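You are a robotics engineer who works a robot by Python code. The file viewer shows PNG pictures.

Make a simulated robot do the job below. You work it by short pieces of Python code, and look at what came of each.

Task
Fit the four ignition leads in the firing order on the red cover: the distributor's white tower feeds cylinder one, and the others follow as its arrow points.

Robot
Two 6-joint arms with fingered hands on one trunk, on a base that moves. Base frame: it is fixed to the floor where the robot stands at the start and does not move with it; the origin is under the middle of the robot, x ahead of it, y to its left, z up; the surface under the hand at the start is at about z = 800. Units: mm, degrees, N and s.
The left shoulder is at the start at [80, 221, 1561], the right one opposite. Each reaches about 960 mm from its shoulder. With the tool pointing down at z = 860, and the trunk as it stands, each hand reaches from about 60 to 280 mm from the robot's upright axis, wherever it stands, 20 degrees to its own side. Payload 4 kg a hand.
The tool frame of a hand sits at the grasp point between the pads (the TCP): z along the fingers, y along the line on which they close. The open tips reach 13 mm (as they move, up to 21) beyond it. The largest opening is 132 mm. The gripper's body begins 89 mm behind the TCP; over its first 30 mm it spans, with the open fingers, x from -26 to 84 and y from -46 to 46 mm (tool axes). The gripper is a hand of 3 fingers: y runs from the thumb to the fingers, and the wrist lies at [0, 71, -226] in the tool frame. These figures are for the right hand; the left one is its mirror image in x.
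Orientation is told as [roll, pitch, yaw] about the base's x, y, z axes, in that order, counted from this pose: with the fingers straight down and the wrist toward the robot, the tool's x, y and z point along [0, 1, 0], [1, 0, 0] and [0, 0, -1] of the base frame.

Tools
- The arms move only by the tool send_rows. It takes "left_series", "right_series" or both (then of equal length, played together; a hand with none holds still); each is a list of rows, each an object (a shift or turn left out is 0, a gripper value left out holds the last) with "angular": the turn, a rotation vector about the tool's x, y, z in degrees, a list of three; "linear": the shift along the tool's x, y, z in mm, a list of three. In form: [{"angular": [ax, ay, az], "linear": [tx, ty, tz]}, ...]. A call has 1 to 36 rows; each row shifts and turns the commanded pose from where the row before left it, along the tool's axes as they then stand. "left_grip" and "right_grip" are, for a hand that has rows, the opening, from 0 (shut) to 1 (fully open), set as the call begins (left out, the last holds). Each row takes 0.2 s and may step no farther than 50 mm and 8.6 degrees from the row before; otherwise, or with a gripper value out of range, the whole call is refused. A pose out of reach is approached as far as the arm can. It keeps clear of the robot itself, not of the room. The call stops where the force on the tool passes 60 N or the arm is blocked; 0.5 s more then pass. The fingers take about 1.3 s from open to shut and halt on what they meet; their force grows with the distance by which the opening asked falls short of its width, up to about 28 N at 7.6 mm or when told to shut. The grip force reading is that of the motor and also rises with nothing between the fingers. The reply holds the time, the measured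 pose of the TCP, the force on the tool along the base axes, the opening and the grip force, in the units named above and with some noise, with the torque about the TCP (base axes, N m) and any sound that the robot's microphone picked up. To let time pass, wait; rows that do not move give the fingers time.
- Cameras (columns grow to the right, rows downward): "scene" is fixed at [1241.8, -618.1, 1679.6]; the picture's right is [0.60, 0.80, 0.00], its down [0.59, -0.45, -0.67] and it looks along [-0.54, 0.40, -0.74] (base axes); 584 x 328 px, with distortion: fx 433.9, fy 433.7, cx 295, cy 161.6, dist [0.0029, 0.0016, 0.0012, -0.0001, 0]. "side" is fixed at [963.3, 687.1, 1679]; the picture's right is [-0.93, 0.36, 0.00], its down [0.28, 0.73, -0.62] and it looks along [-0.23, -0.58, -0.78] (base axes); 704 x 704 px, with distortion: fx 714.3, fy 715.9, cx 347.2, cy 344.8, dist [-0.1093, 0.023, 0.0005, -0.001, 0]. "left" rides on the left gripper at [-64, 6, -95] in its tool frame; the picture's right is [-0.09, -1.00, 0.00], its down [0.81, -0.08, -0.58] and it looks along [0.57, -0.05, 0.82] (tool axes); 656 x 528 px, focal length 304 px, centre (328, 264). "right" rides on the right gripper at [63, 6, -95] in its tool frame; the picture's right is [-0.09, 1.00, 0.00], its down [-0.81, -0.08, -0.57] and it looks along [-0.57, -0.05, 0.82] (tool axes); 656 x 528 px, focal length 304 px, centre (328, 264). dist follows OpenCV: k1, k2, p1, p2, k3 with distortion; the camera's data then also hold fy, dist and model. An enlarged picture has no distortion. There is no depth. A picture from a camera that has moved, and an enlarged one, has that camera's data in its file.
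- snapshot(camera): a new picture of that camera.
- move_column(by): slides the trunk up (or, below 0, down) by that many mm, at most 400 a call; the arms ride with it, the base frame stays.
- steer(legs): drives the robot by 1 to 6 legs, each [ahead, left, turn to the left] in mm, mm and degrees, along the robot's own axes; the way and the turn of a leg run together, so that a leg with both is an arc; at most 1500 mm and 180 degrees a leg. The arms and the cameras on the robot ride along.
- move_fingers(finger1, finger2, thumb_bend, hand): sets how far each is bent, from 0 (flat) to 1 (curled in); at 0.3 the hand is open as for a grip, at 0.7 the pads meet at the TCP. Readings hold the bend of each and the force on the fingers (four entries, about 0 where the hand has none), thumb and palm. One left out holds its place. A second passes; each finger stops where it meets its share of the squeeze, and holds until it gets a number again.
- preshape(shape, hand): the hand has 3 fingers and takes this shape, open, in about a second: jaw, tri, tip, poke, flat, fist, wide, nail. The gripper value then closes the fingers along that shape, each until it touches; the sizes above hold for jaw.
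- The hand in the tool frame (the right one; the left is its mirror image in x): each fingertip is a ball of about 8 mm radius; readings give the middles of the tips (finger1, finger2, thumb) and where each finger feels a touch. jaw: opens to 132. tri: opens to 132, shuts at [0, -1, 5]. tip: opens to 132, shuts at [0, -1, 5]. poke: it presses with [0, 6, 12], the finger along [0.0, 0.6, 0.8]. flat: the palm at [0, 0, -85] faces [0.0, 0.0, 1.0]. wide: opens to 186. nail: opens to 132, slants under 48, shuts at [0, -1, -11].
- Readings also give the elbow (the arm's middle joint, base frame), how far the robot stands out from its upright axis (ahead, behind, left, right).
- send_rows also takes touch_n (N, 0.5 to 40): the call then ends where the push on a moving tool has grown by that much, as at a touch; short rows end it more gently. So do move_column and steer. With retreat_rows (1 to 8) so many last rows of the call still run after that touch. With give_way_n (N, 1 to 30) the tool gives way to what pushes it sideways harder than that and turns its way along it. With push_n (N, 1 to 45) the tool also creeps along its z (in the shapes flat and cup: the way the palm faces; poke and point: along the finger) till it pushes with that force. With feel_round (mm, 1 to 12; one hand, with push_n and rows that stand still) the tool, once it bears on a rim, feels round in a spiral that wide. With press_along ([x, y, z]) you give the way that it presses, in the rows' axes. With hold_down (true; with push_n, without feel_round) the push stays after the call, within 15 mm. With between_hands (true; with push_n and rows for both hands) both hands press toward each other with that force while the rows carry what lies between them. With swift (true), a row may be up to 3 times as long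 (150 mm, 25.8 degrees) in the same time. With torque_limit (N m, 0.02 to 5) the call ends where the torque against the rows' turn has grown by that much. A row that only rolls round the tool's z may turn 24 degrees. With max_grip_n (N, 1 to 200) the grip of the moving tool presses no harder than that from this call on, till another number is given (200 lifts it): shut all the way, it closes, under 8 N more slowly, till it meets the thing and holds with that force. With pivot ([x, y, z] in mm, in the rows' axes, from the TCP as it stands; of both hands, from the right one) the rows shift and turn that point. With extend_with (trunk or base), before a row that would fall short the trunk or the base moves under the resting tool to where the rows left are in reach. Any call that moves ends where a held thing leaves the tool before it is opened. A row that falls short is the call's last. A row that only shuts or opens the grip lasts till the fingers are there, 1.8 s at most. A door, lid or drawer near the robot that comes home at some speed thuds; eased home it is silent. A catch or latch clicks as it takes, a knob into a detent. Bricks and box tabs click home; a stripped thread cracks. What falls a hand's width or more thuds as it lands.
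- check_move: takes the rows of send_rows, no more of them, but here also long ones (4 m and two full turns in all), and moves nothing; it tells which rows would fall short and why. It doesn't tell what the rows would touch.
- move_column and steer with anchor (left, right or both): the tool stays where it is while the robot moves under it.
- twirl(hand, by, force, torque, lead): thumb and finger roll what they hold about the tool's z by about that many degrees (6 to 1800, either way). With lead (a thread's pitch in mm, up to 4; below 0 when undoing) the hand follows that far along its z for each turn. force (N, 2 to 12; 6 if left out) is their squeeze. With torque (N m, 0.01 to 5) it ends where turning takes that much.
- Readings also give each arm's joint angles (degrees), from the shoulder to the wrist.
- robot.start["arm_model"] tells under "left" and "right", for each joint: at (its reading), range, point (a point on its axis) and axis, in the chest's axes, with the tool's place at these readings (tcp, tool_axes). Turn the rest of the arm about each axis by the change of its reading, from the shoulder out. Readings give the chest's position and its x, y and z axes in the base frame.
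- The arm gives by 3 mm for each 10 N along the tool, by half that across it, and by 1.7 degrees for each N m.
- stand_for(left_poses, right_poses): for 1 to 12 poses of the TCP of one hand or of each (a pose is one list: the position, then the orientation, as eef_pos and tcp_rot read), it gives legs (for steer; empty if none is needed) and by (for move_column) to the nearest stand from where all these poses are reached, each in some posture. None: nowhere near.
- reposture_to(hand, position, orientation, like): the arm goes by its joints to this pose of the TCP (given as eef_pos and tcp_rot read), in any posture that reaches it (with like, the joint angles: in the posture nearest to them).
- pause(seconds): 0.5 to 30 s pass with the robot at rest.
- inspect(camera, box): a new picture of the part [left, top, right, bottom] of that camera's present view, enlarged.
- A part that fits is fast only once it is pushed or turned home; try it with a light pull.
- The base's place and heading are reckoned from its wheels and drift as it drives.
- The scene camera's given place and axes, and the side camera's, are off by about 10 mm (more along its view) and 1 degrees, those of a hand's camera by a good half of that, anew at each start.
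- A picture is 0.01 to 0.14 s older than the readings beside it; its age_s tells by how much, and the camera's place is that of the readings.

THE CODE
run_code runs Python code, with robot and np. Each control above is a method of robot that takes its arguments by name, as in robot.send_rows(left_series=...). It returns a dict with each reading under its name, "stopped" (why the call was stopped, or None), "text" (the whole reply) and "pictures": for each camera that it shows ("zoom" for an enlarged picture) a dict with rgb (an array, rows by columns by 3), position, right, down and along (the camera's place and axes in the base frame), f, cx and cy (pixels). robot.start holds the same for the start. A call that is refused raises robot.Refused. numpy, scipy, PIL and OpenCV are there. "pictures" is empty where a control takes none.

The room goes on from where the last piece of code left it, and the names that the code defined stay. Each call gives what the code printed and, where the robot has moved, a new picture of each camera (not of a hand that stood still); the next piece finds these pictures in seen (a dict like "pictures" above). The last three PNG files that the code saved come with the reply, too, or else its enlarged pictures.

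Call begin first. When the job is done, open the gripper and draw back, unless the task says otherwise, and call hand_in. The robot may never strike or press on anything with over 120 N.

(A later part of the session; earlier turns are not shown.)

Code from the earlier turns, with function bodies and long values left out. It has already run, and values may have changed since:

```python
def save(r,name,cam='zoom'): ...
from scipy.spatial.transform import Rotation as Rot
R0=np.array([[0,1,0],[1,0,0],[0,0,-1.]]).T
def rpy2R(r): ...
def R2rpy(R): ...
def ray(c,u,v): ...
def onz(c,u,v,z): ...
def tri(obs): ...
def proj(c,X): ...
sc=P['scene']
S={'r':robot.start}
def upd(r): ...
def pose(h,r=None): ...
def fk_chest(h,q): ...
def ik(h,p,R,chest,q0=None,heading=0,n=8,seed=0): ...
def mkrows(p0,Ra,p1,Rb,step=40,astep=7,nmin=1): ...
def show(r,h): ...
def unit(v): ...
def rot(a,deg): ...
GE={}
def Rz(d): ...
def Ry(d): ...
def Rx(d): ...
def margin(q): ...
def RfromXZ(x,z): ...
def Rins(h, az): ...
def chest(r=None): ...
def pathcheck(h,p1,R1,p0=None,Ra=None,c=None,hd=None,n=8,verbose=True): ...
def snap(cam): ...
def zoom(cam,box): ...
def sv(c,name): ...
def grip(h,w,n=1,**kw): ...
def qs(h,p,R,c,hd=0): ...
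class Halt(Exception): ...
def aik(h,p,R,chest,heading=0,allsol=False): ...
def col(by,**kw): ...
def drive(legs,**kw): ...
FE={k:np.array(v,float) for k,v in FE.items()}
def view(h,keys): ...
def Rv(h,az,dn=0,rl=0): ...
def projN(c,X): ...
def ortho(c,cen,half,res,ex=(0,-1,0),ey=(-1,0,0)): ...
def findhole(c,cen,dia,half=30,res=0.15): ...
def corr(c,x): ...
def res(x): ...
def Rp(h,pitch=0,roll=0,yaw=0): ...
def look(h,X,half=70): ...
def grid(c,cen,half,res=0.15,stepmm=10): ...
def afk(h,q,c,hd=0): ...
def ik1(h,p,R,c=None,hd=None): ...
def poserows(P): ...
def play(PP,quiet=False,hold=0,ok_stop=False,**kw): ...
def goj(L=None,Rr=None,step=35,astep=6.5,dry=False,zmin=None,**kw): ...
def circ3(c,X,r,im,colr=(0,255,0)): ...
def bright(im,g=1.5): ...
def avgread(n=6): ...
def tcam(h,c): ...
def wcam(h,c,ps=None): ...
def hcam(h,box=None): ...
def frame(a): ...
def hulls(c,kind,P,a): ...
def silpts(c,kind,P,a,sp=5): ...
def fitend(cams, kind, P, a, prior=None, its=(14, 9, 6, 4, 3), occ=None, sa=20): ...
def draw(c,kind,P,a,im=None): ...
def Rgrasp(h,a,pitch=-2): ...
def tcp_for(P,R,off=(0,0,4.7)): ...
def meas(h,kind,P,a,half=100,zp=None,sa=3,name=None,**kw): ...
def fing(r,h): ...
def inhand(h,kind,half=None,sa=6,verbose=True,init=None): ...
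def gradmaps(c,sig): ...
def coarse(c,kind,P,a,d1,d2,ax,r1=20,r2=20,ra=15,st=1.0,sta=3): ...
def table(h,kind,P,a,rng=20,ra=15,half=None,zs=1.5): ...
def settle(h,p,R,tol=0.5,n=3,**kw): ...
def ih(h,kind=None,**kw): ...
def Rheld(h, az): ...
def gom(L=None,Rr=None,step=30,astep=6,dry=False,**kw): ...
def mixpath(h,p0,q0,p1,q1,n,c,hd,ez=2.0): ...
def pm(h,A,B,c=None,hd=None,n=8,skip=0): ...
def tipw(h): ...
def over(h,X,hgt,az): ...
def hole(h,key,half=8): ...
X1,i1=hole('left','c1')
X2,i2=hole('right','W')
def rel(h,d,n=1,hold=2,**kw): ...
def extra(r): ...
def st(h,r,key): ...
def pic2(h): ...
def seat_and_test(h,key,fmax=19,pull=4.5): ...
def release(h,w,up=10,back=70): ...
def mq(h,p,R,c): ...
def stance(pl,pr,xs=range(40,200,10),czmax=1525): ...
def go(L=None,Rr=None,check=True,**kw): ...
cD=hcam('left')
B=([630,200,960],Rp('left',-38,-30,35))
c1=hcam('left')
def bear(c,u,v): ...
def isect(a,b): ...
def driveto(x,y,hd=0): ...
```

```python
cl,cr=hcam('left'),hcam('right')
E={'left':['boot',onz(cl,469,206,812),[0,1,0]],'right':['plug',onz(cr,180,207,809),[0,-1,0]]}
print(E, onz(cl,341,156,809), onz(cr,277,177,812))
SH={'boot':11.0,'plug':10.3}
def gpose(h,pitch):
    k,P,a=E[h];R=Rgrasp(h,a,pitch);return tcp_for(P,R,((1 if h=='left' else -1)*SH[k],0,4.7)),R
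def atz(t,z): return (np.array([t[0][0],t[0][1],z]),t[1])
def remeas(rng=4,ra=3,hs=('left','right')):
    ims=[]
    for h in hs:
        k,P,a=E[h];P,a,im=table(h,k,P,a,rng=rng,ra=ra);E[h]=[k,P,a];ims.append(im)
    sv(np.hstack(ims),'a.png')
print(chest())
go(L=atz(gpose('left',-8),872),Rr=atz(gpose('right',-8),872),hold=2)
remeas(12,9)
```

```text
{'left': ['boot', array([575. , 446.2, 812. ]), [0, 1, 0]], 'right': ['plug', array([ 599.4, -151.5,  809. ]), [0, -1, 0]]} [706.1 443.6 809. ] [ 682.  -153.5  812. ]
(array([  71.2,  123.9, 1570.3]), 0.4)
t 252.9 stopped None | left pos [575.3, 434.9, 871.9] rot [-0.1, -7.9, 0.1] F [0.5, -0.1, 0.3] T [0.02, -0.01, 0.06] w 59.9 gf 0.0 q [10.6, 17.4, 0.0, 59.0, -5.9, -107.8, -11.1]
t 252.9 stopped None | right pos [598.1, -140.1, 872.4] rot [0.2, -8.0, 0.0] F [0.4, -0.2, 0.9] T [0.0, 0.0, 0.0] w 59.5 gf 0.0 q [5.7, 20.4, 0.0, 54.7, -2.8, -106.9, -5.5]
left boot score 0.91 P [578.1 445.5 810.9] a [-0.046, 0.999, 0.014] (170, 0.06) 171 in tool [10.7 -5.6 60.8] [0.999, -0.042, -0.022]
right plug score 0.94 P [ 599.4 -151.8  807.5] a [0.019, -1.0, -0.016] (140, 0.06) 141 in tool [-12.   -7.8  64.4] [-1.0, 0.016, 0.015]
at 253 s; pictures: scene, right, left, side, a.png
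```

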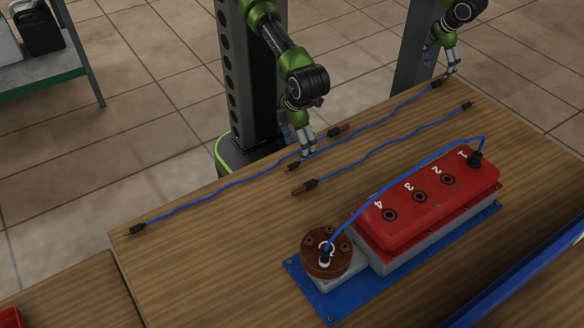

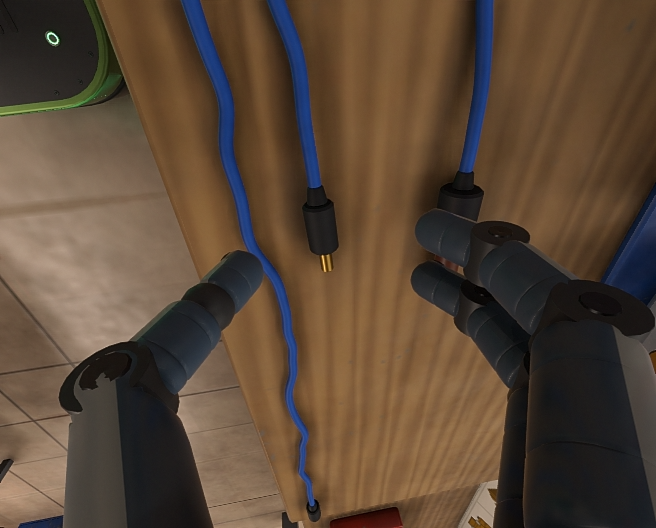

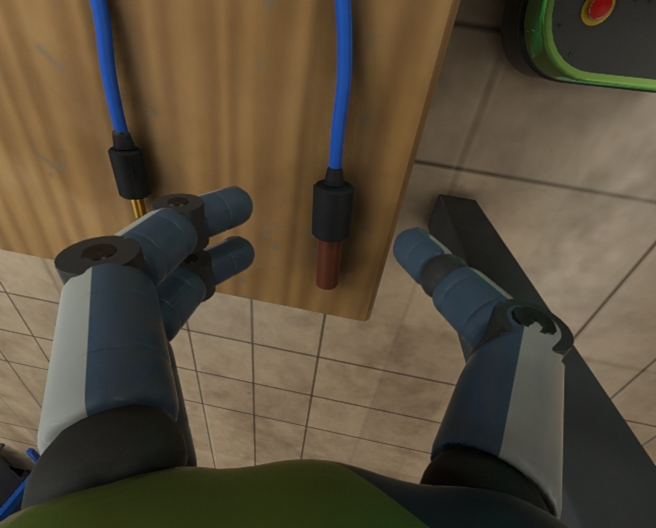

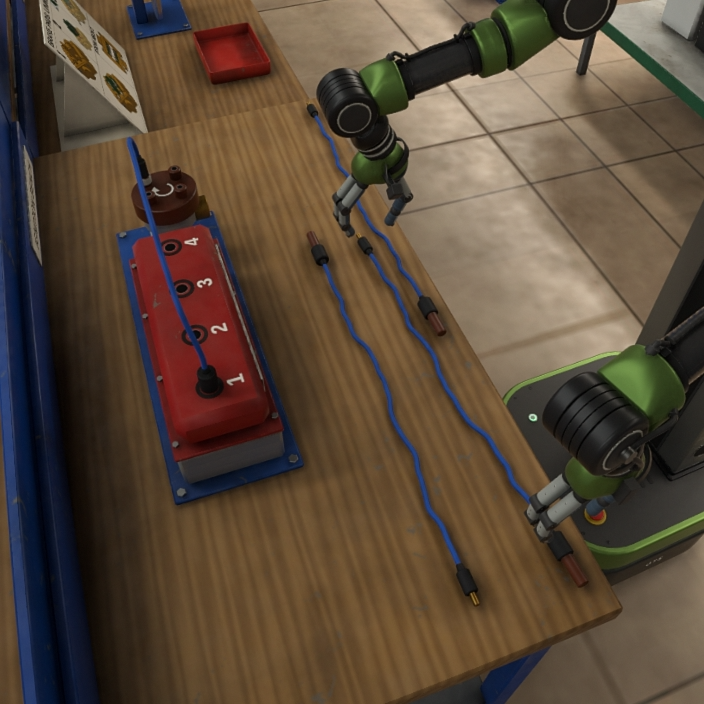

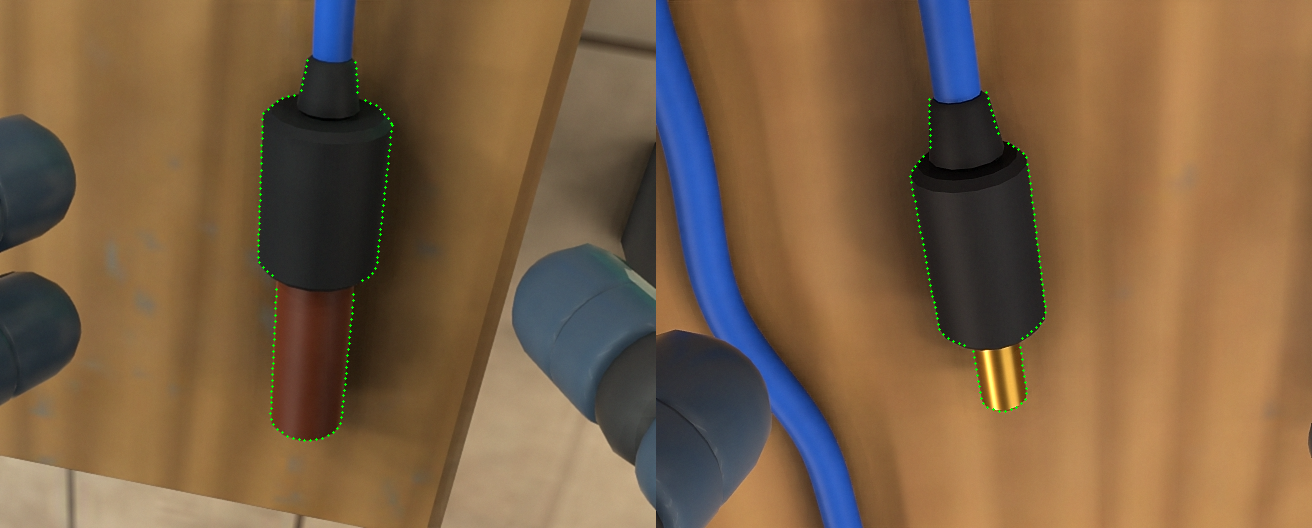

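```python
OPEN={'boot':36,'plug':27}
def descend(czpick):
    dz=chest()[0][2]-czpick
    go(L=atz(gpose('left',-4),826+dz),Rr=atz(gpose('right',-4),826+dz),nmin=2,hold=2,left_grip=(OPEN[E['left'][0]]+4)/132,right_grip=(OPEN[E['right'][0]]+4)/132,quiet=True)
    col(-dz);upd(robot.pause(seconds=0.5));remeas()
    go(L=atz(gpose('left',-.5),821),Rr=atz(gpose('right',-.5),821),nmin=3,hold=2,left_grip=OPEN[E['left'][0]]/132,right_grip=OPEN[E['right'][0]]/132)
    remeas(3,0)
    for h in ['left','right']:
        k,P,a=E[h];t=gpose(h,-.5);kw={('L' if h=='left' else 'Rr'):atz(t,t[0][2]-(4 if k=='plug' else 0))}
        r=go(**kw,step=1,touch_n=4 if k=='plug' else 2.5,ok_stop=True);fing(r,h)
    remeas(3,0)
descend(1521)
```

```text
col None [73.0, 126.0, 1521.4] [578.8, 435.1, 825.0] [600.4, -141.1, 826.5]
left boot score 0.84 P [576.4 446.1 811.4] a [-0.046, 0.999, 0.022] (172, 0.06) 175 in tool [10.3 -2.2 14.5] [1.0, 0.001, -0.017]
right plug score 0.97 P [ 600.5 -151.4  809.3] a [0.017, -1.0, -0.01] (155, 0.08) 155 in tool [-10.3  -3.1  17.9] [-1.0, -0.003, 0.01]
t 257.1 stopped None | left pos [576.1, 434.2, 822.3] rot [-0.4, -0.3, 2.7] F [0.0, 0.2, -0.3] T [-0.01, 0.02, 0.01] w 36.6 gf 0.0 q [10.2, 25.0, 0.0, 45.7, -5.2, -110.0, -8.1]
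t 257.1 stopped None | right pos [598.3, -141.1, 820.6] rot [0.1, -0.6, 1.2] F [-0.2, -0.2, -0.4] T [0.04, 0.03, 0.01] w 28.6 gf 0.1 q [5.4, 28.2, 0.0, 40.5, -4.1, -107.8, -6.1]
left boot score 0.78 P [575.9 445.3 812.5] a [-0.045, 0.999, 0.013] (179, 0.07) 179 in tool [11.1  0.3  9.7] [1.0, 0.002, -0.02]
right plug score 0.89 P [ 599.  -152.2  808.6] a [0.018, -1.0, -0.011] (156, 0.06) 156 in tool [-11.1   0.4  11.9] [-1.0, -0.003, 0.01]
t 259.4 stopped None | left pos [575.9, 434.0, 815.4] rot [0.1, -0.5, 2.6] F [0.2, 0.5, 0.1] T [0.0, -0.02, -0.03] w 36.6 gf 0.1 q [10.1, 25.3, 0.0, 44.3, -5.3, -108.6, -7.7]
left w 36.6 gf 0.1 [0.1, 0.0, 0.0, 0.0, 0.0, 0.0] [[-11.8, 26.9, 6.3], [12.3, 25.6, 5.3], [0.7, -26.6, 4.3]] F [0.2, 0.5, 0.1]
t 262.0 stopped stopped in row 11 (right hand): the force on the tool changed by as much as was asked; the commanded pose now lies on the row's line, as far along as the tool got | right pos [599.0, -143.2, 813.7] rot [-0.3, -0.1, 0.6] F [0.3, 0.1, -0.2] T [-0.05, -0.03, -0.01] w 22.9 gf 8.0 q [5.4, 30.2, 0.0, 35.6, -4.1, -105.3, -5.2]
right w 22.9 gf 8.0 [0.1, 0.4, 0.1, 0.1, 0.5, 0.0] [[12.3, 16.2, 4.3], [-12.5, 16.9, 3.6], [0.1, -15.7, 1.9]] F [0.3, 0.1, -0.2]
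left boot score 0.89 P [576.  444.8 811.3] a [-0.043, 0.999, 0.012] (173, 0.05) 173 in tool [10.9  0.5  4.1] [1.0, 0.002, -0.01]
right plug score 0.64 P [ 600.3 -152.9  808.4] a [-0.035, -0.999, -0.008] (149, 0.08) 152 in tool [-9.7  1.2  5.4] [-0.999, -0.045, 0.013]
at 262 s; pictures: scene, right, left, side, a.png
```

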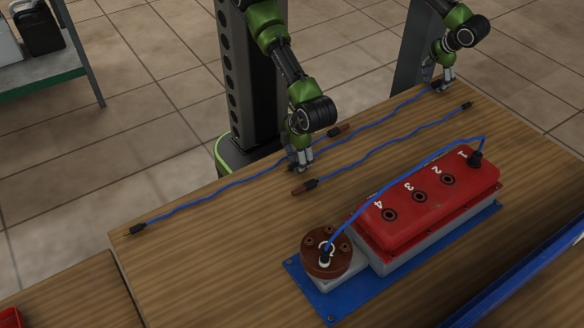

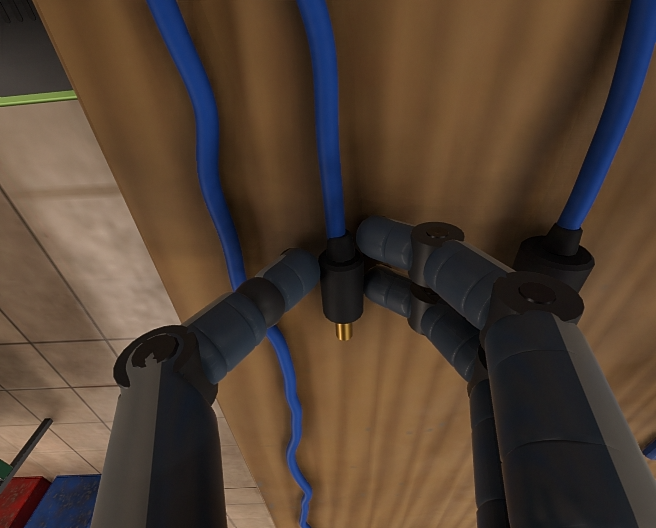

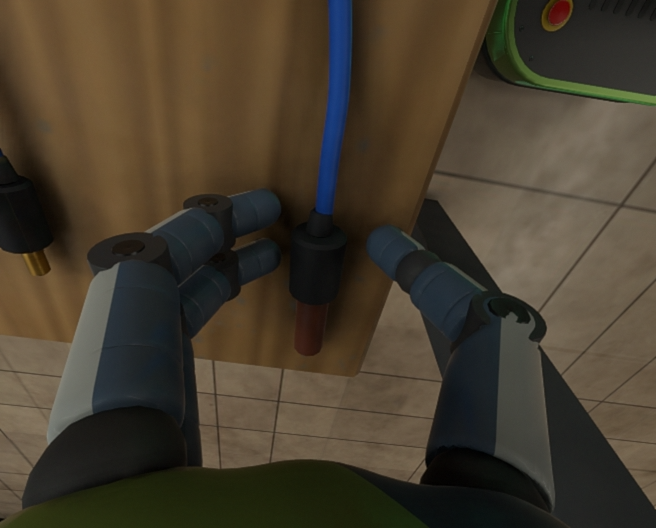

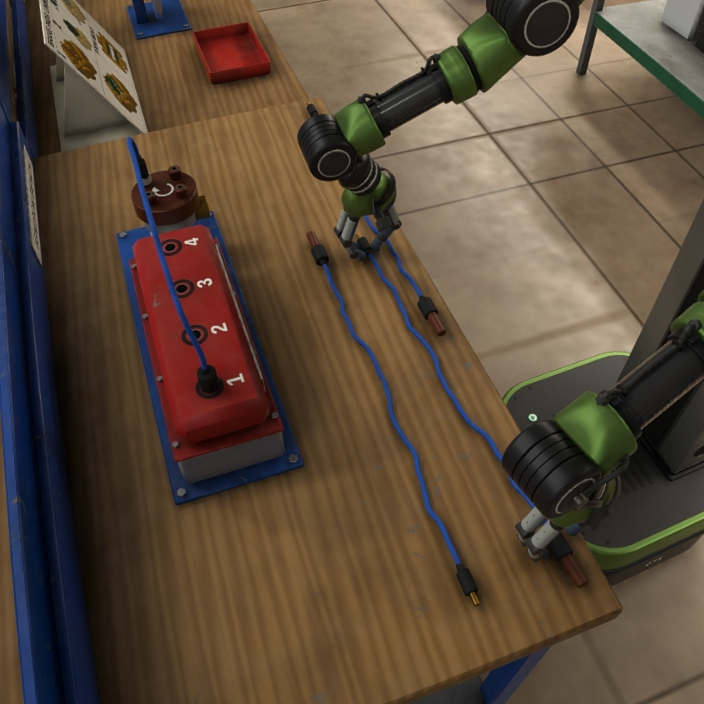

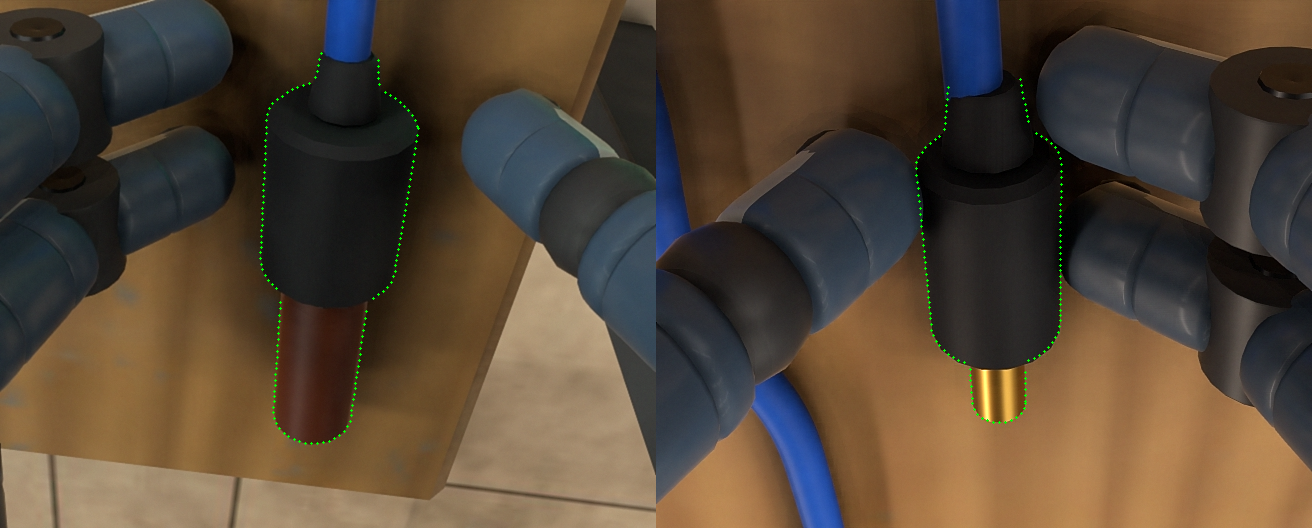

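```python
GF={'boot':12,'plug':10}
def close():
    for h in ['right','left']:
        k,P,a=E[h]
        r=upd(robot.send_rows(**{h+'_series':[{}]*4,h+'_grip':0},max_grip_n=GF[k]));fing(r,h)
        p,R=pose(h);inhand(h,k,init=(R.T@(P-p),R.T@a))
    r=col(12);upd(robot.pause(seconds=1));fing(S['r'],'left');fing(S['r'],'right')
    sv(np.hstack([ih('left'),ih('right')]),'a.png')
close()
```

```text
right w 16.8 gf 9.7 [2.3, 3.6, 0.0, 0.1, 6.6, 0.0] [[13.0, 12.7, 3.6], [-11.6, 16.8, 5.3], [-0.3, -14.3, 3.2]] F [0.4, 0.1, 0.3]
right plug in tool P [-9.9  0.8  5.1] a [-0.998, -0.067, 0.019] tip [-40.8  -1.3   5.7] (124, 0.06)
left w 15.3 gf 11.6 [4.1, 5.5, 0.0, 0.0, 11.2, 0.0] [[-12.4, 9.5, 5.2], [11.9, 16.2, 5.3], [0.0, -18.8, 4.6]] F [0.0, -0.7, -0.8]
left boot in tool P [11.5 -1.2  4.4] a [1.0, 0.01, 0.015] tip [67.5 -0.7  5.2] (143, 0.07)
col None [72.7, 125.3, 1534.0] [575.4, 434.6, 827.3] [596.9, -142.3, 827.8]
left w 15.3 gf 11.9 [4.3, 5.5, 0.0, 0.0, 11.1, 0.0] [[-12.4, 9.5, 5.2], [11.9, 16.2, 5.3], [0.0, -18.8, 4.6]] F [0.5, -0.2, -0.3]
right w 16.5 gf 9.6 [2.1, 3.6, 0.0, 0.0, 6.5, 0.0] [[13.0, 12.7, 3.6], [-11.6, 16.8, 5.3], [-0.3, -14.3, 3.2]] F [0.1, -0.1, 0.5]
left boot in tool P [11.8 -1.2  4.7] a [1.0, 0.011, 0.015] tip [67.8 -0.6  5.6] (149, 0.07)
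right plug in tool P [-10.    0.8   5.2] a [-0.998, -0.069, 0.008] tip [-41.   -1.4   5.5] (124, 0.06)
at 268 s; pictures: scene, right, left, side, a.png
```

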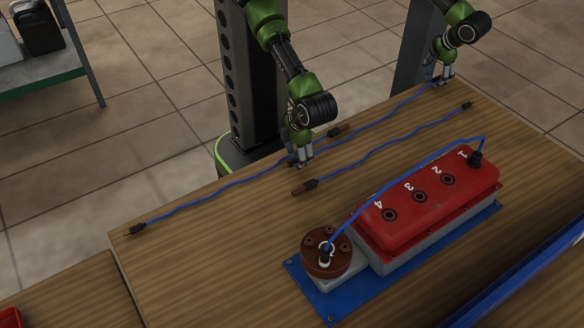

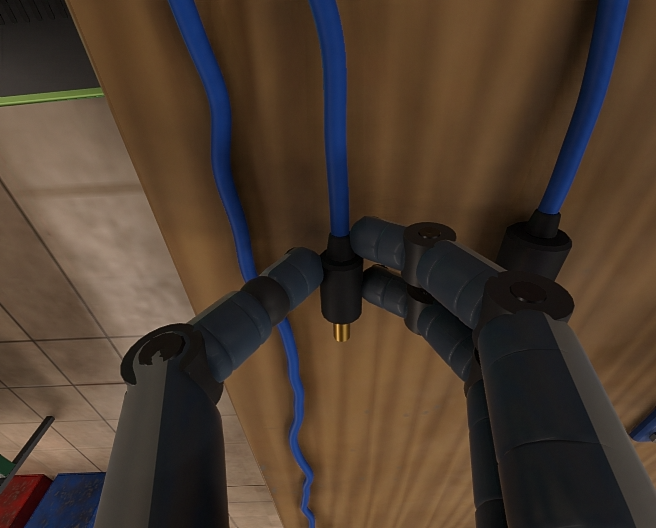

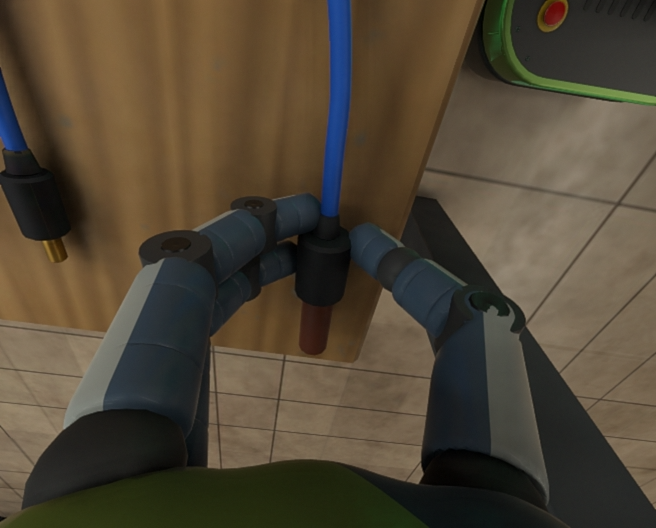

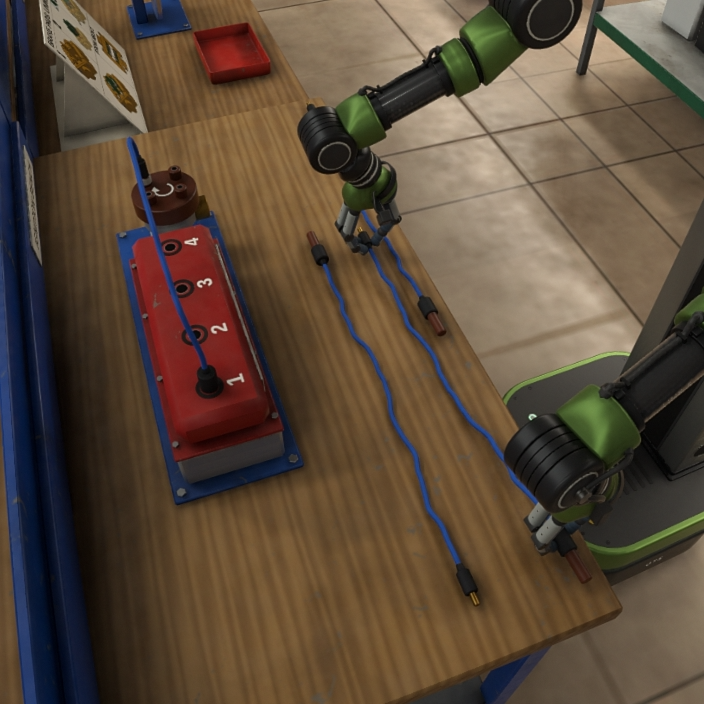

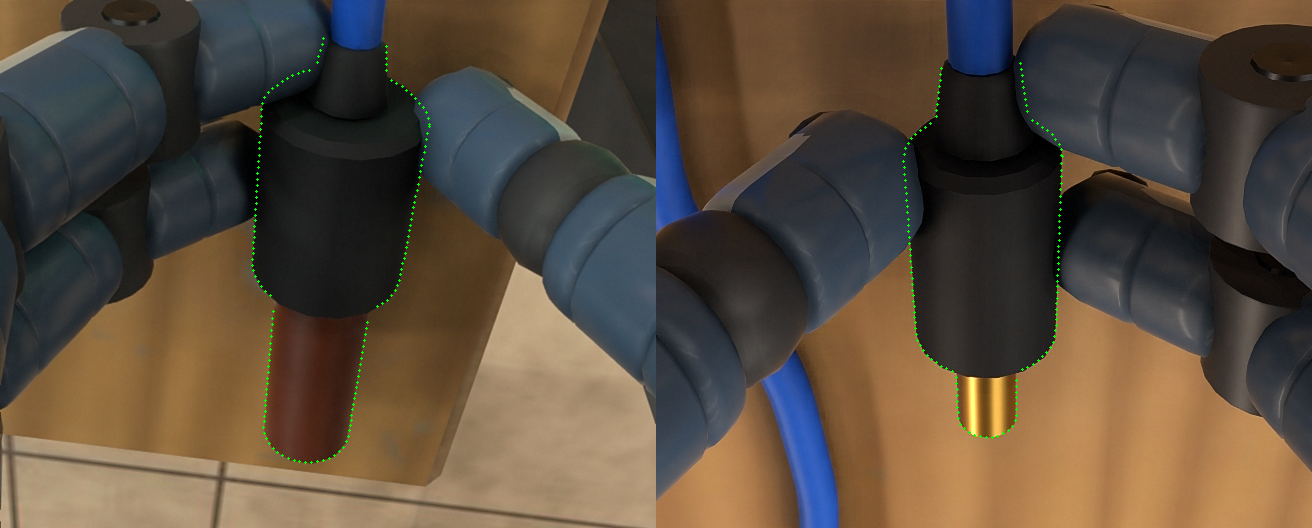

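```python
r=upd(robot.send_rows(right_series=[{}]*3,right_grip=0,max_grip_n=13));fing(r,'right');ih('right')
def upright():
    col(1578-chest()[0][2]);c=chest()[0]
    pl,pr=pose('left')[0],pose('right')[0];ym=(pl[1]+pr[1])/2
    go(L=([pl[0]+15,ym+265,950],Ry(-35)@R0),Rr=([pr[0]+15,ym-265,950],Ry(-35)@R0),astep=4.5,step=25,quiet=True)
    r=go(L=([c[0]+570,c[1]+215,1135],Rheld('left',0)),Rr=([c[0]+570,c[1]-215,1135],Rheld('right',0)),astep=4.5,step=25,hold=2)
    fing(r,'left');fing(r,'right');sv(np.hstack([ih('left'),ih('right')]),'a.png')
upright()
driveto(190,-130);fing(S['r'],'left');fing(S['r'],'right')
```

```text
right w 16.4 gf 12.9 [3.1, 4.9, 0.1, 0.1, 8.9, 0.0] [[13.0, 12.7, 3.6], [-11.6, 14.8, 4.2], [0.3, -13.7, 1.3]] F [0.9, 1.6, -0.5]
right plug in tool P [-10.    0.9   5.3] a [-0.997, -0.069, 0.021] tip [-40.9  -1.3   6. ] (121, 0.06)
col None [74.8, 125.8, 1574.9] [577.3, 434.6, 870.8] [598.9, -141.9, 870.9]
t 278.0 stopped None | left pos [645.2, 340.5, 1133.6] rot [-89.3, 0.6, 89.8] F [-0.1, -0.7, -0.6] T [0.02, -0.02, 0.03] w 15.3 gf 12.5 q [13.2, -14.9, 0.0, 99.9, 93.4, -53.8, -5.2]
t 278.0 stopped None | right pos [644.4, -89.4, 1133.4] rot [88.9, -3.9, -89.9] F [0.3, -0.3, 0.4] T [0.01, 0.04, 0.02] w 16.1 gf 13.0 q [14.0, -15.5, 0.0, 101.8, 88.7, -53.5, -4.6]
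left w 15.3 gf 12.5 [3.3, 5.8, 0.1, 0.0, 11.6, 0.0] [[-12.4, 9.5, 5.2], [11.9, 16.2, 5.3], [0.0, -18.8, 4.6]] F [-0.1, -0.7, -0.6]
right w 16.1 gf 13.0 [2.3, 5.0, 0.0, 0.1, 8.7, 0.1] [[13.0, 12.7, 3.6], [-11.6, 14.8, 4.2], [-0.8, -13.8, 2.2]] F [0.3, -0.3, 0.4]
left boot in tool P [11.8 -1.2  5.2] a [1.0, 0.023, 0.014] tip [67.8  0.1  6. ] (136, 0.07)
right plug in tool P [-10.2   1.    6. ] a [-0.998, -0.053, 0.017] tip [-41.2  -0.7   6.5] (105, 0.05)
drive None [184.6, -133.9, 0.6] [760.0, 86.9, 1133.9] [760.6, -340.9, 1134.4]
left w 15.3 gf 12.5 [3.2, 5.6, 0.0, 0.1, 11.5, 0.0] [[-12.4, 9.5, 5.2], [11.9, 16.2, 5.3], [0.0, -18.8, 4.6]] F [0.2, 1.3, 0.0]
right w 16.2 gf 12.7 [2.5, 5.0, 0.0, 0.1, 8.7, 0.0] [[13.0, 12.7, 3.6], [-11.6, 14.8, 4.2], [-0.8, -13.8, 2.2]] F [-0.3, 0.0, -0.4]
at 281 s; pictures: scene, right, left, side, a.png
```

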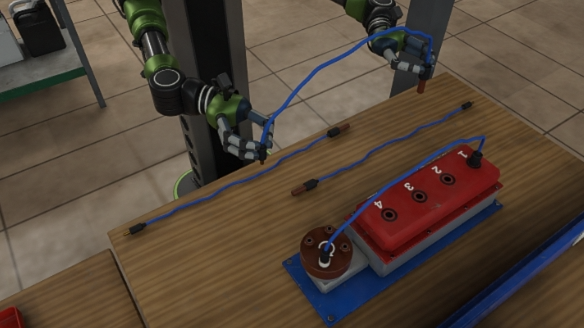

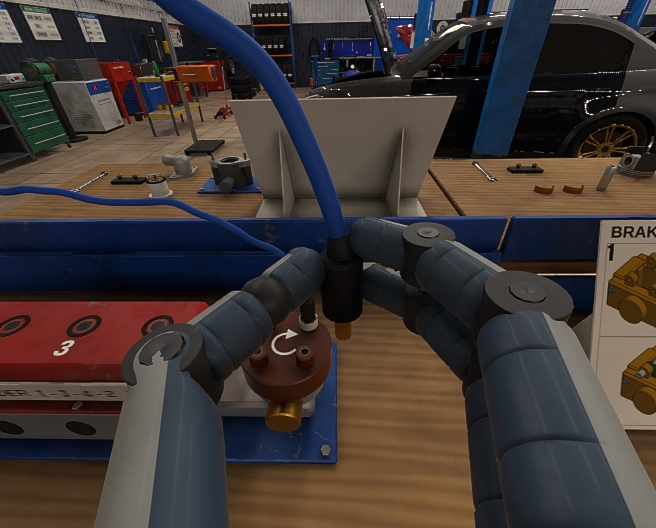

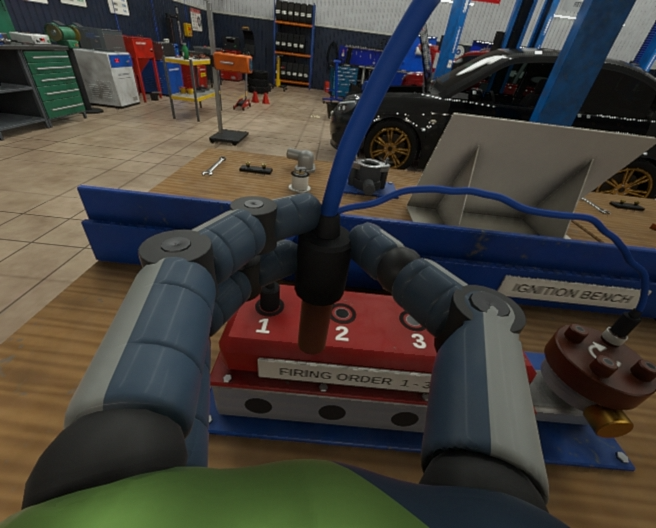

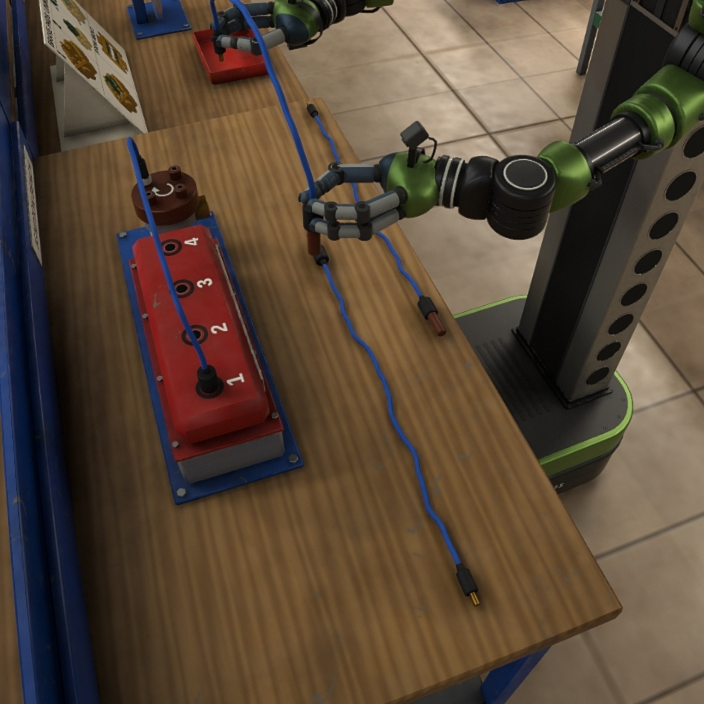

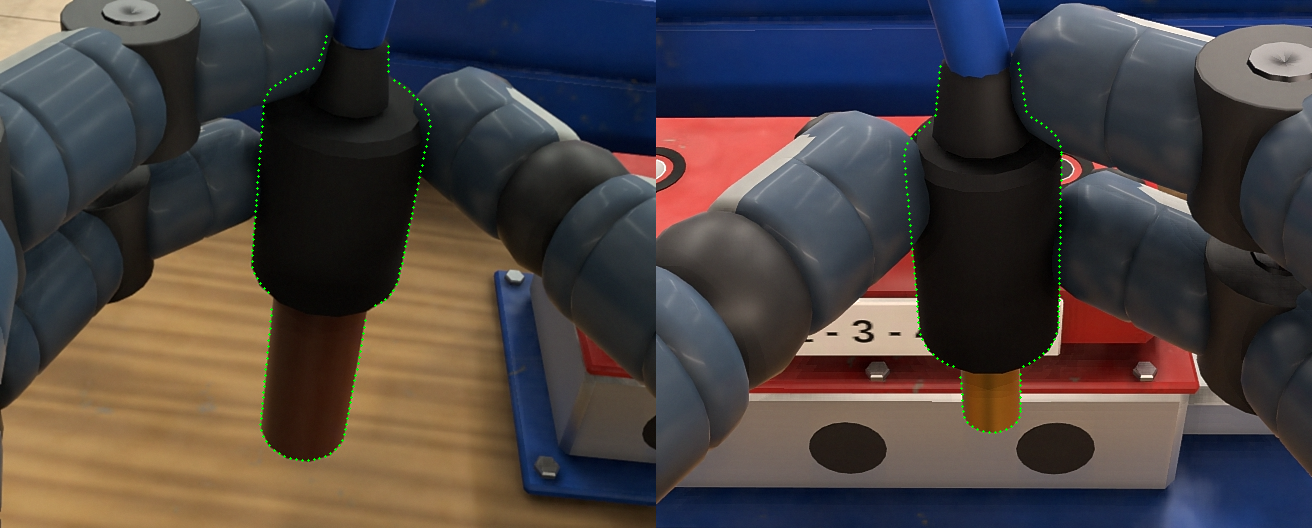

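```python
col(1434-chest()[0][2])
AZ={'left':0,'right':-20};KEY={'left':'c2','right':'tC'}
def ov(h,hgt,back=0):
    az=AZ[h];return over(h,FE[KEY[h]]-back*np.array([np.cos(np.radians(az)),np.sin(np.radians(az)),0]),hgt,az)
go(L=ov('left',35,130),Rr=ov('right',35,130),step=20,astep=4,quiet=True)
go(L=ov('left',35,35),Rr=ov('right',30,25),step=15,hold=2,touch_n=5)
ih('left');ih('right')
X1,i1=hole('left','c2',14);X2,i2=hole('right','tC',14);sv(np.hstack([i1,i2]),'a.png')
```

```text
col None [188.7, -129.5, 1433.8] [761.5, 87.2, 992.2] [762.3, -342.4, 993.0]
t 285.5 stopped None | left pos [788.6, 49.6, 1032.4] rot [-89.3, 1.0, 89.9] F [0.3, 0.3, -0.5] T [0.02, -0.01, -0.01] w 15.3 gf 11.6 q [5.0, -12.5, 0.0, 104.7, 88.2, -45.5, 4.0]
   >> right hand out of reach, approached as far as the arm can: row 6 (row 6: the arm can't take that pose from this posture; short by 5.0 mm and 1.0 degrees)
t 285.5 stopped None | right pos [794.9, -237.9, 1012.2] rot [89.3, -3.1, -106.0] F [0.1, -0.4, -0.4] T [-0.01, -0.01, 0.02] w 16.1 gf 13.1 q [-19.7, -10.9, 0.0, 101.0, 54.9, -4.6, 33.2]
   >> right hand out of reach, approached as far as the arm can: row 6 (row 6: the arm can't take that pose from this posture; short by 5.0 mm and 1.0 degrees)
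Traceback (most recent call last):
  File "code60", line 6, in <module>
    go(L=ov('left',35,130),Rr=ov('right',35,130),step=20,astep=4,quiet=True)
    ~~^^^^^^^^^^^^^^^^^^^^^^^^^^^^^^^^^^^^^^^^^^^^^^^^^^^^^^^^^^^^^^^^^^^^^^
  File "code51", line 12, in go
    return _go(L=L,Rr=Rr,**kw)
  File "code11", line 18, in go
    if bad: raise Halt(r['stopped'] or 'short')
            ^^^^^^^^^^^^^^^^^^^^^^^^^^^^^^^^^^^
Halt: short
at 285 s; pictures: scene, right, left, side
```

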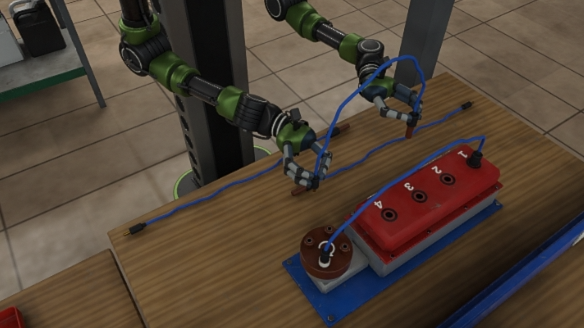

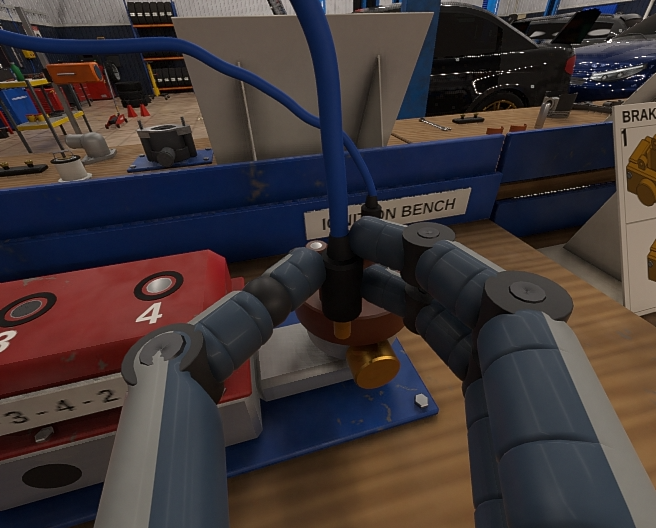

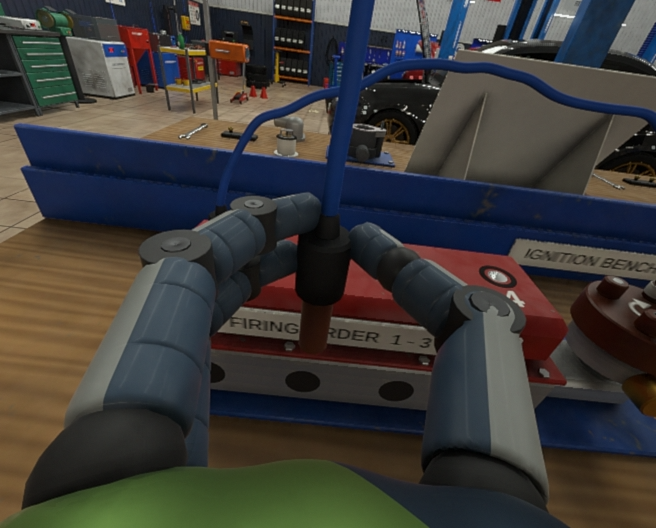

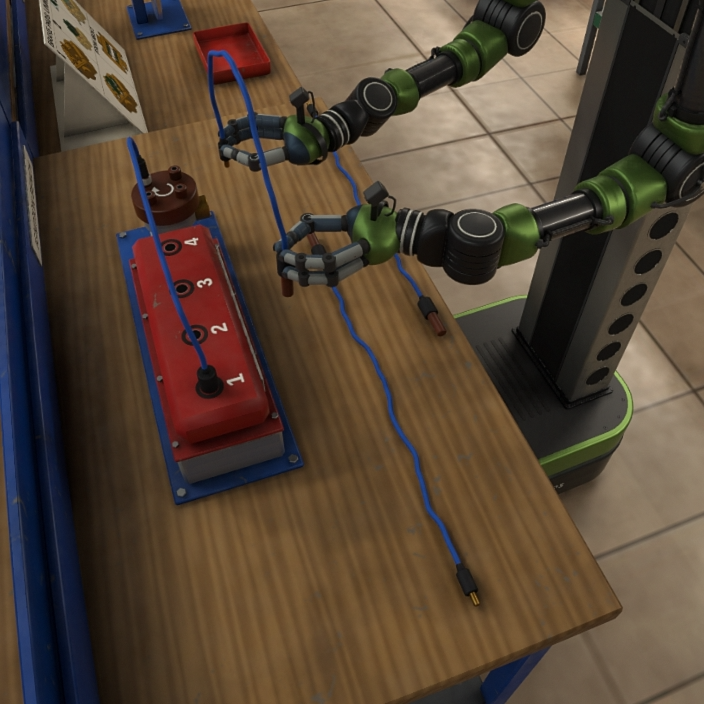

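```python
def pm(h,A,B,c=None,hd=None,n=8,skip=0):
    if c is None: c,hd=chest()
    rv=Rot.from_matrix(A[1].T@B[1]).as_rotvec();ms=[]
    for t in np.linspace(0,1,n+1)[skip:]:
        q=ik1(h,np.array(A[0])+(np.array(B[0])-np.array(A[0]))*t,A[1]@Rot.from_rotvec(rv*t).as_matrix(),c,hd)
        ms.append(-99 if q is None else round(min(margin(q),q[3]-18,abs(q[5])-12)))
    return ms
go(L=([790,10,1033],None),Rr=([790,-320,1012],Rheld('right',-8)),step=8,astep=2,check=False)
driveto(186,-62)
AZ['right']=-15
print(pm('right',pose('right'),ov('right',30,25)),pm('right',ov('right',30,25),ov('right',-16)),pm('left',pose('left'),ov('left',-40)))
go(L=ov('left',35,35),Rr=ov('right',30,25),step=12,astep=3,hold=2,touch_n=5)
ih('left');ih('right')
X1,i1=hole('left','c2',14);X2,i2=hole('right','tC',14);sv(np.hstack([i1,i2]),'a.png')
```

```text
t 288.2 stopped None | left pos [790.0, 8.8, 1033.4] rot [-89.3, 1.0, 89.9] F [-0.1, 0.3, -0.3] T [0.03, 0.02, 0.03] w 15.3 gf 11.9 q [-2.6, -12.5, 0.0, 104.8, 87.5, -37.9, 4.6]
t 288.2 stopped None | right pos [788.8, -321.2, 1011.7] rot [88.7, -3.1, -98.4] F [-0.3, 0.6, -1.3] T [-0.01, 0.0, 0.02] w 14.5 gf 5.2 q [2.0, -14.1, 0.0, 104.0, 84.9, -33.1, 2.6]
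drive None [187.8, -61.1, 0.5] [792.3, 81.5, 1033.8] [790.4, -249.5, 1011.8]
[21, 20, 18, 17, 16, 15, 13, 12, 11] [11, 11, 11, 11, 11, 12, 12, 12, 12] [27, 26, 25, 24, 24, 24, 23, 23, 24]
t 295.1 stopped None | left pos [888.4, 43.0, 1039.7] rot [-89.0, 1.5, 90.1] F [-0.5, 0.8, -0.1] T [-0.01, -0.03, -0.03] w 15.3 gf 11.7 q [-7.6, 2.6, 0.0, 90.7, 85.5, -33.0, 7.3]
t 295.1 stopped None | right pos [904.0, -253.8, 1013.0] rot [89.0, -3.1, -104.9] F [0.8, 0.4, -0.7] T [-0.03, -0.01, -0.03] w 14.5 gf 4.9 q [-1.5, 2.2, 0.0, 87.9, 82.8, -23.2, 5.0]
left boot in tool P [11.5 -1.2  4.7] a [1.0, 0.014, 0.022] tip [67.5 -0.4  6. ] (131, 0.09)
right plug in tool P [-10.7   0.3   7.9] a [-0.997, -0.069, 0.03] tip [-41.6  -1.8   8.8] (110, 0.05)
hole not found
tC seen at [ 931.  -259.3  941.6] dia 9.90 prev [ 930.7 -264.   941.6]
at 295 s; pictures: scene, right, left, side, a.png
```

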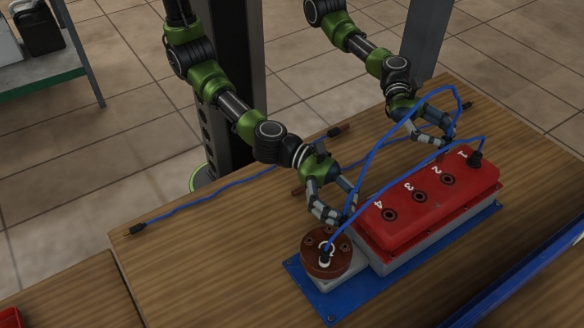

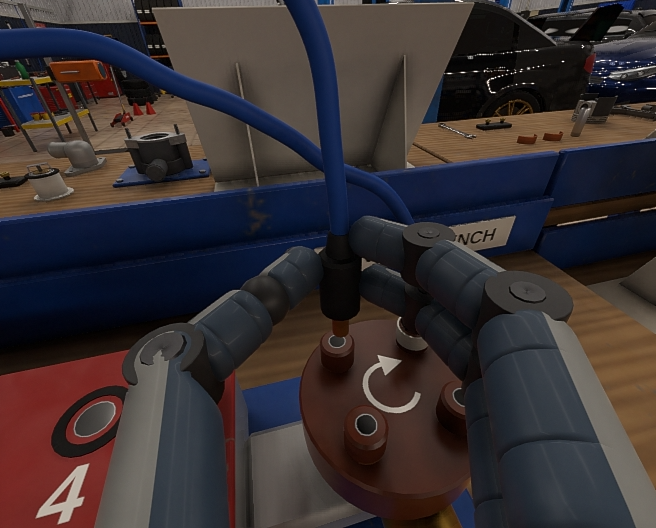

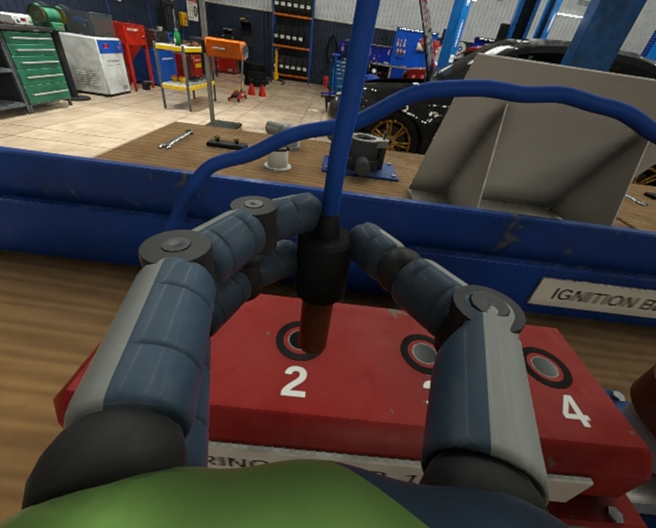

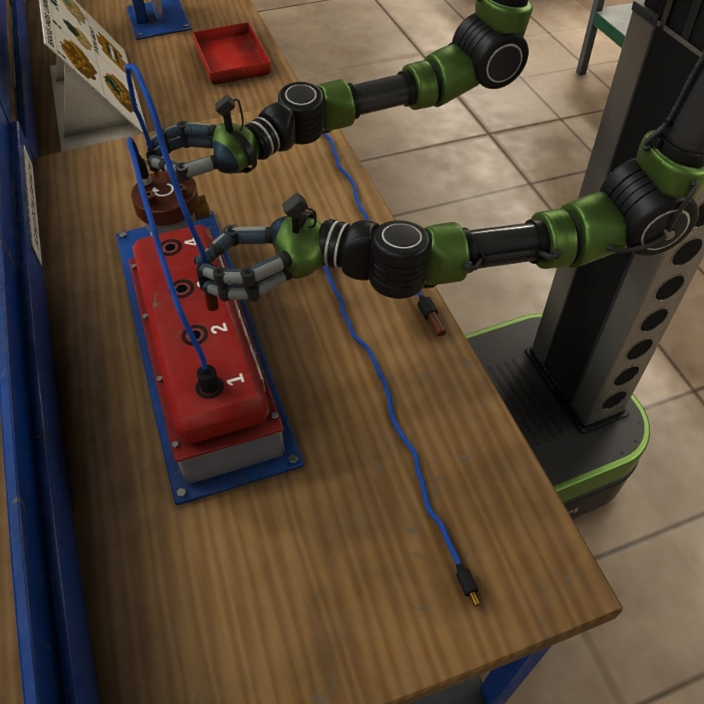

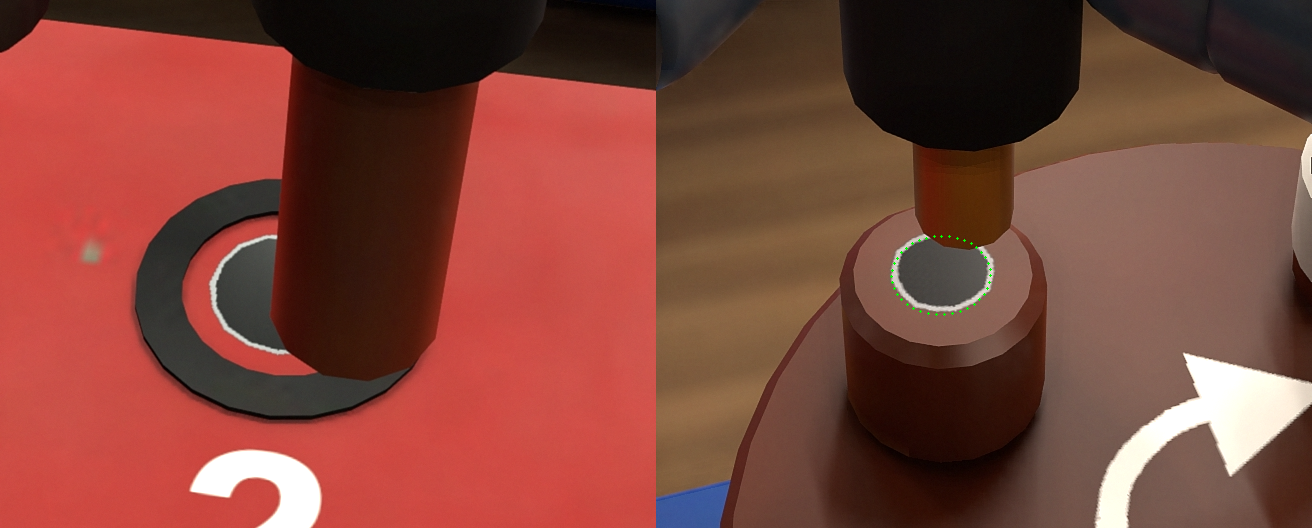

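```python
fing(S['r'],'right');print(S['r'].get('right_touch'))
d=X2-FE['tC'];d[2]=0
for k in FE:
    if k not in ('c1','W'): FE[k]=FE[k]+d
FE['c2']+=[-1,3,0]
r=go(L=ov('left',33,3),Rr=ov('right',17,0),step=5,hold=2,touch_n=4);fing(r,'right')
i3=np.hstack([ih('left'),ih('right')])
X1,i1=hole('left','c2',8);X2,i2=hole('right','tC',6);sv(np.hstack([i1,i2]),'a.png');sv(i3,'b.png');print(tipw('left'),tipw('right'))
```

```text
right w 14.5 gf 4.9 [0.8, 2.0, 0.0, 0.0, 2.7, 0.0] [[13.0, 12.7, 3.6], [-11.6, 14.8, 4.2], [-0.5, -13.7, 2.9]] F [0.8, 0.4, -0.7]
[[10.7, 6.4, 7.4], [-11.0, 9.3, 6.5], [0.6, -7.6, 6.4]]
t 297.2 stopped None | left pos [921.4, 53.2, 1037.1] rot [-89.1, 0.7, 90.2] F [0.1, 0.2, -0.2] T [-0.01, 0.01, 0.03] w 15.3 gf 12.4 q [-6.0, 7.5, 0.0, 84.8, 86.3, -34.6, 5.5]
t 297.2 stopped None | right pos [923.2, -256.7, 999.7] rot [88.4, -4.1, -104.8] F [0.8, 0.4, 0.4] T [0.01, 0.03, 0.04] w 14.5 gf 5.1 q [-1.0, 5.6, 0.0, 82.2, 85.9, -23.5, 0.7]
right w 14.5 gf 5.1 [0.7, 1.8, 0.0, 0.1, 2.8, 0.0] [[13.0, 12.7, 3.6], [-11.6, 14.8, 4.2], [-0.5, -13.7, 2.9]] F [0.8, 0.4, 0.4]
left boot in tool P [11.4 -1.1  4.6] a [1.0, 0.015, 0.023] tip [67.4 -0.3  5.9] (130, 0.06)
right plug in tool P [-10.3   0.4   7.6] a [-0.997, -0.07, 0.034] tip [-41.2  -1.8   8.6] (115, 0.08)
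c2 seen at [925.   48.9 937.1] dia 17.95 prev [928.6  50.  937.1]
tC seen at [ 930.  -259.6  941.6] dia 10.49 prev [ 931.  -259.3  941.6]
(array([926.3,  52.1, 969.7]), array([ 0.,  0., -1.])) (array([ 930.1, -259.7,  958.3]), array([ 0., -0., -1.]))
at 298 s; pictures: scene, right, left, side, a.png, b.png
```

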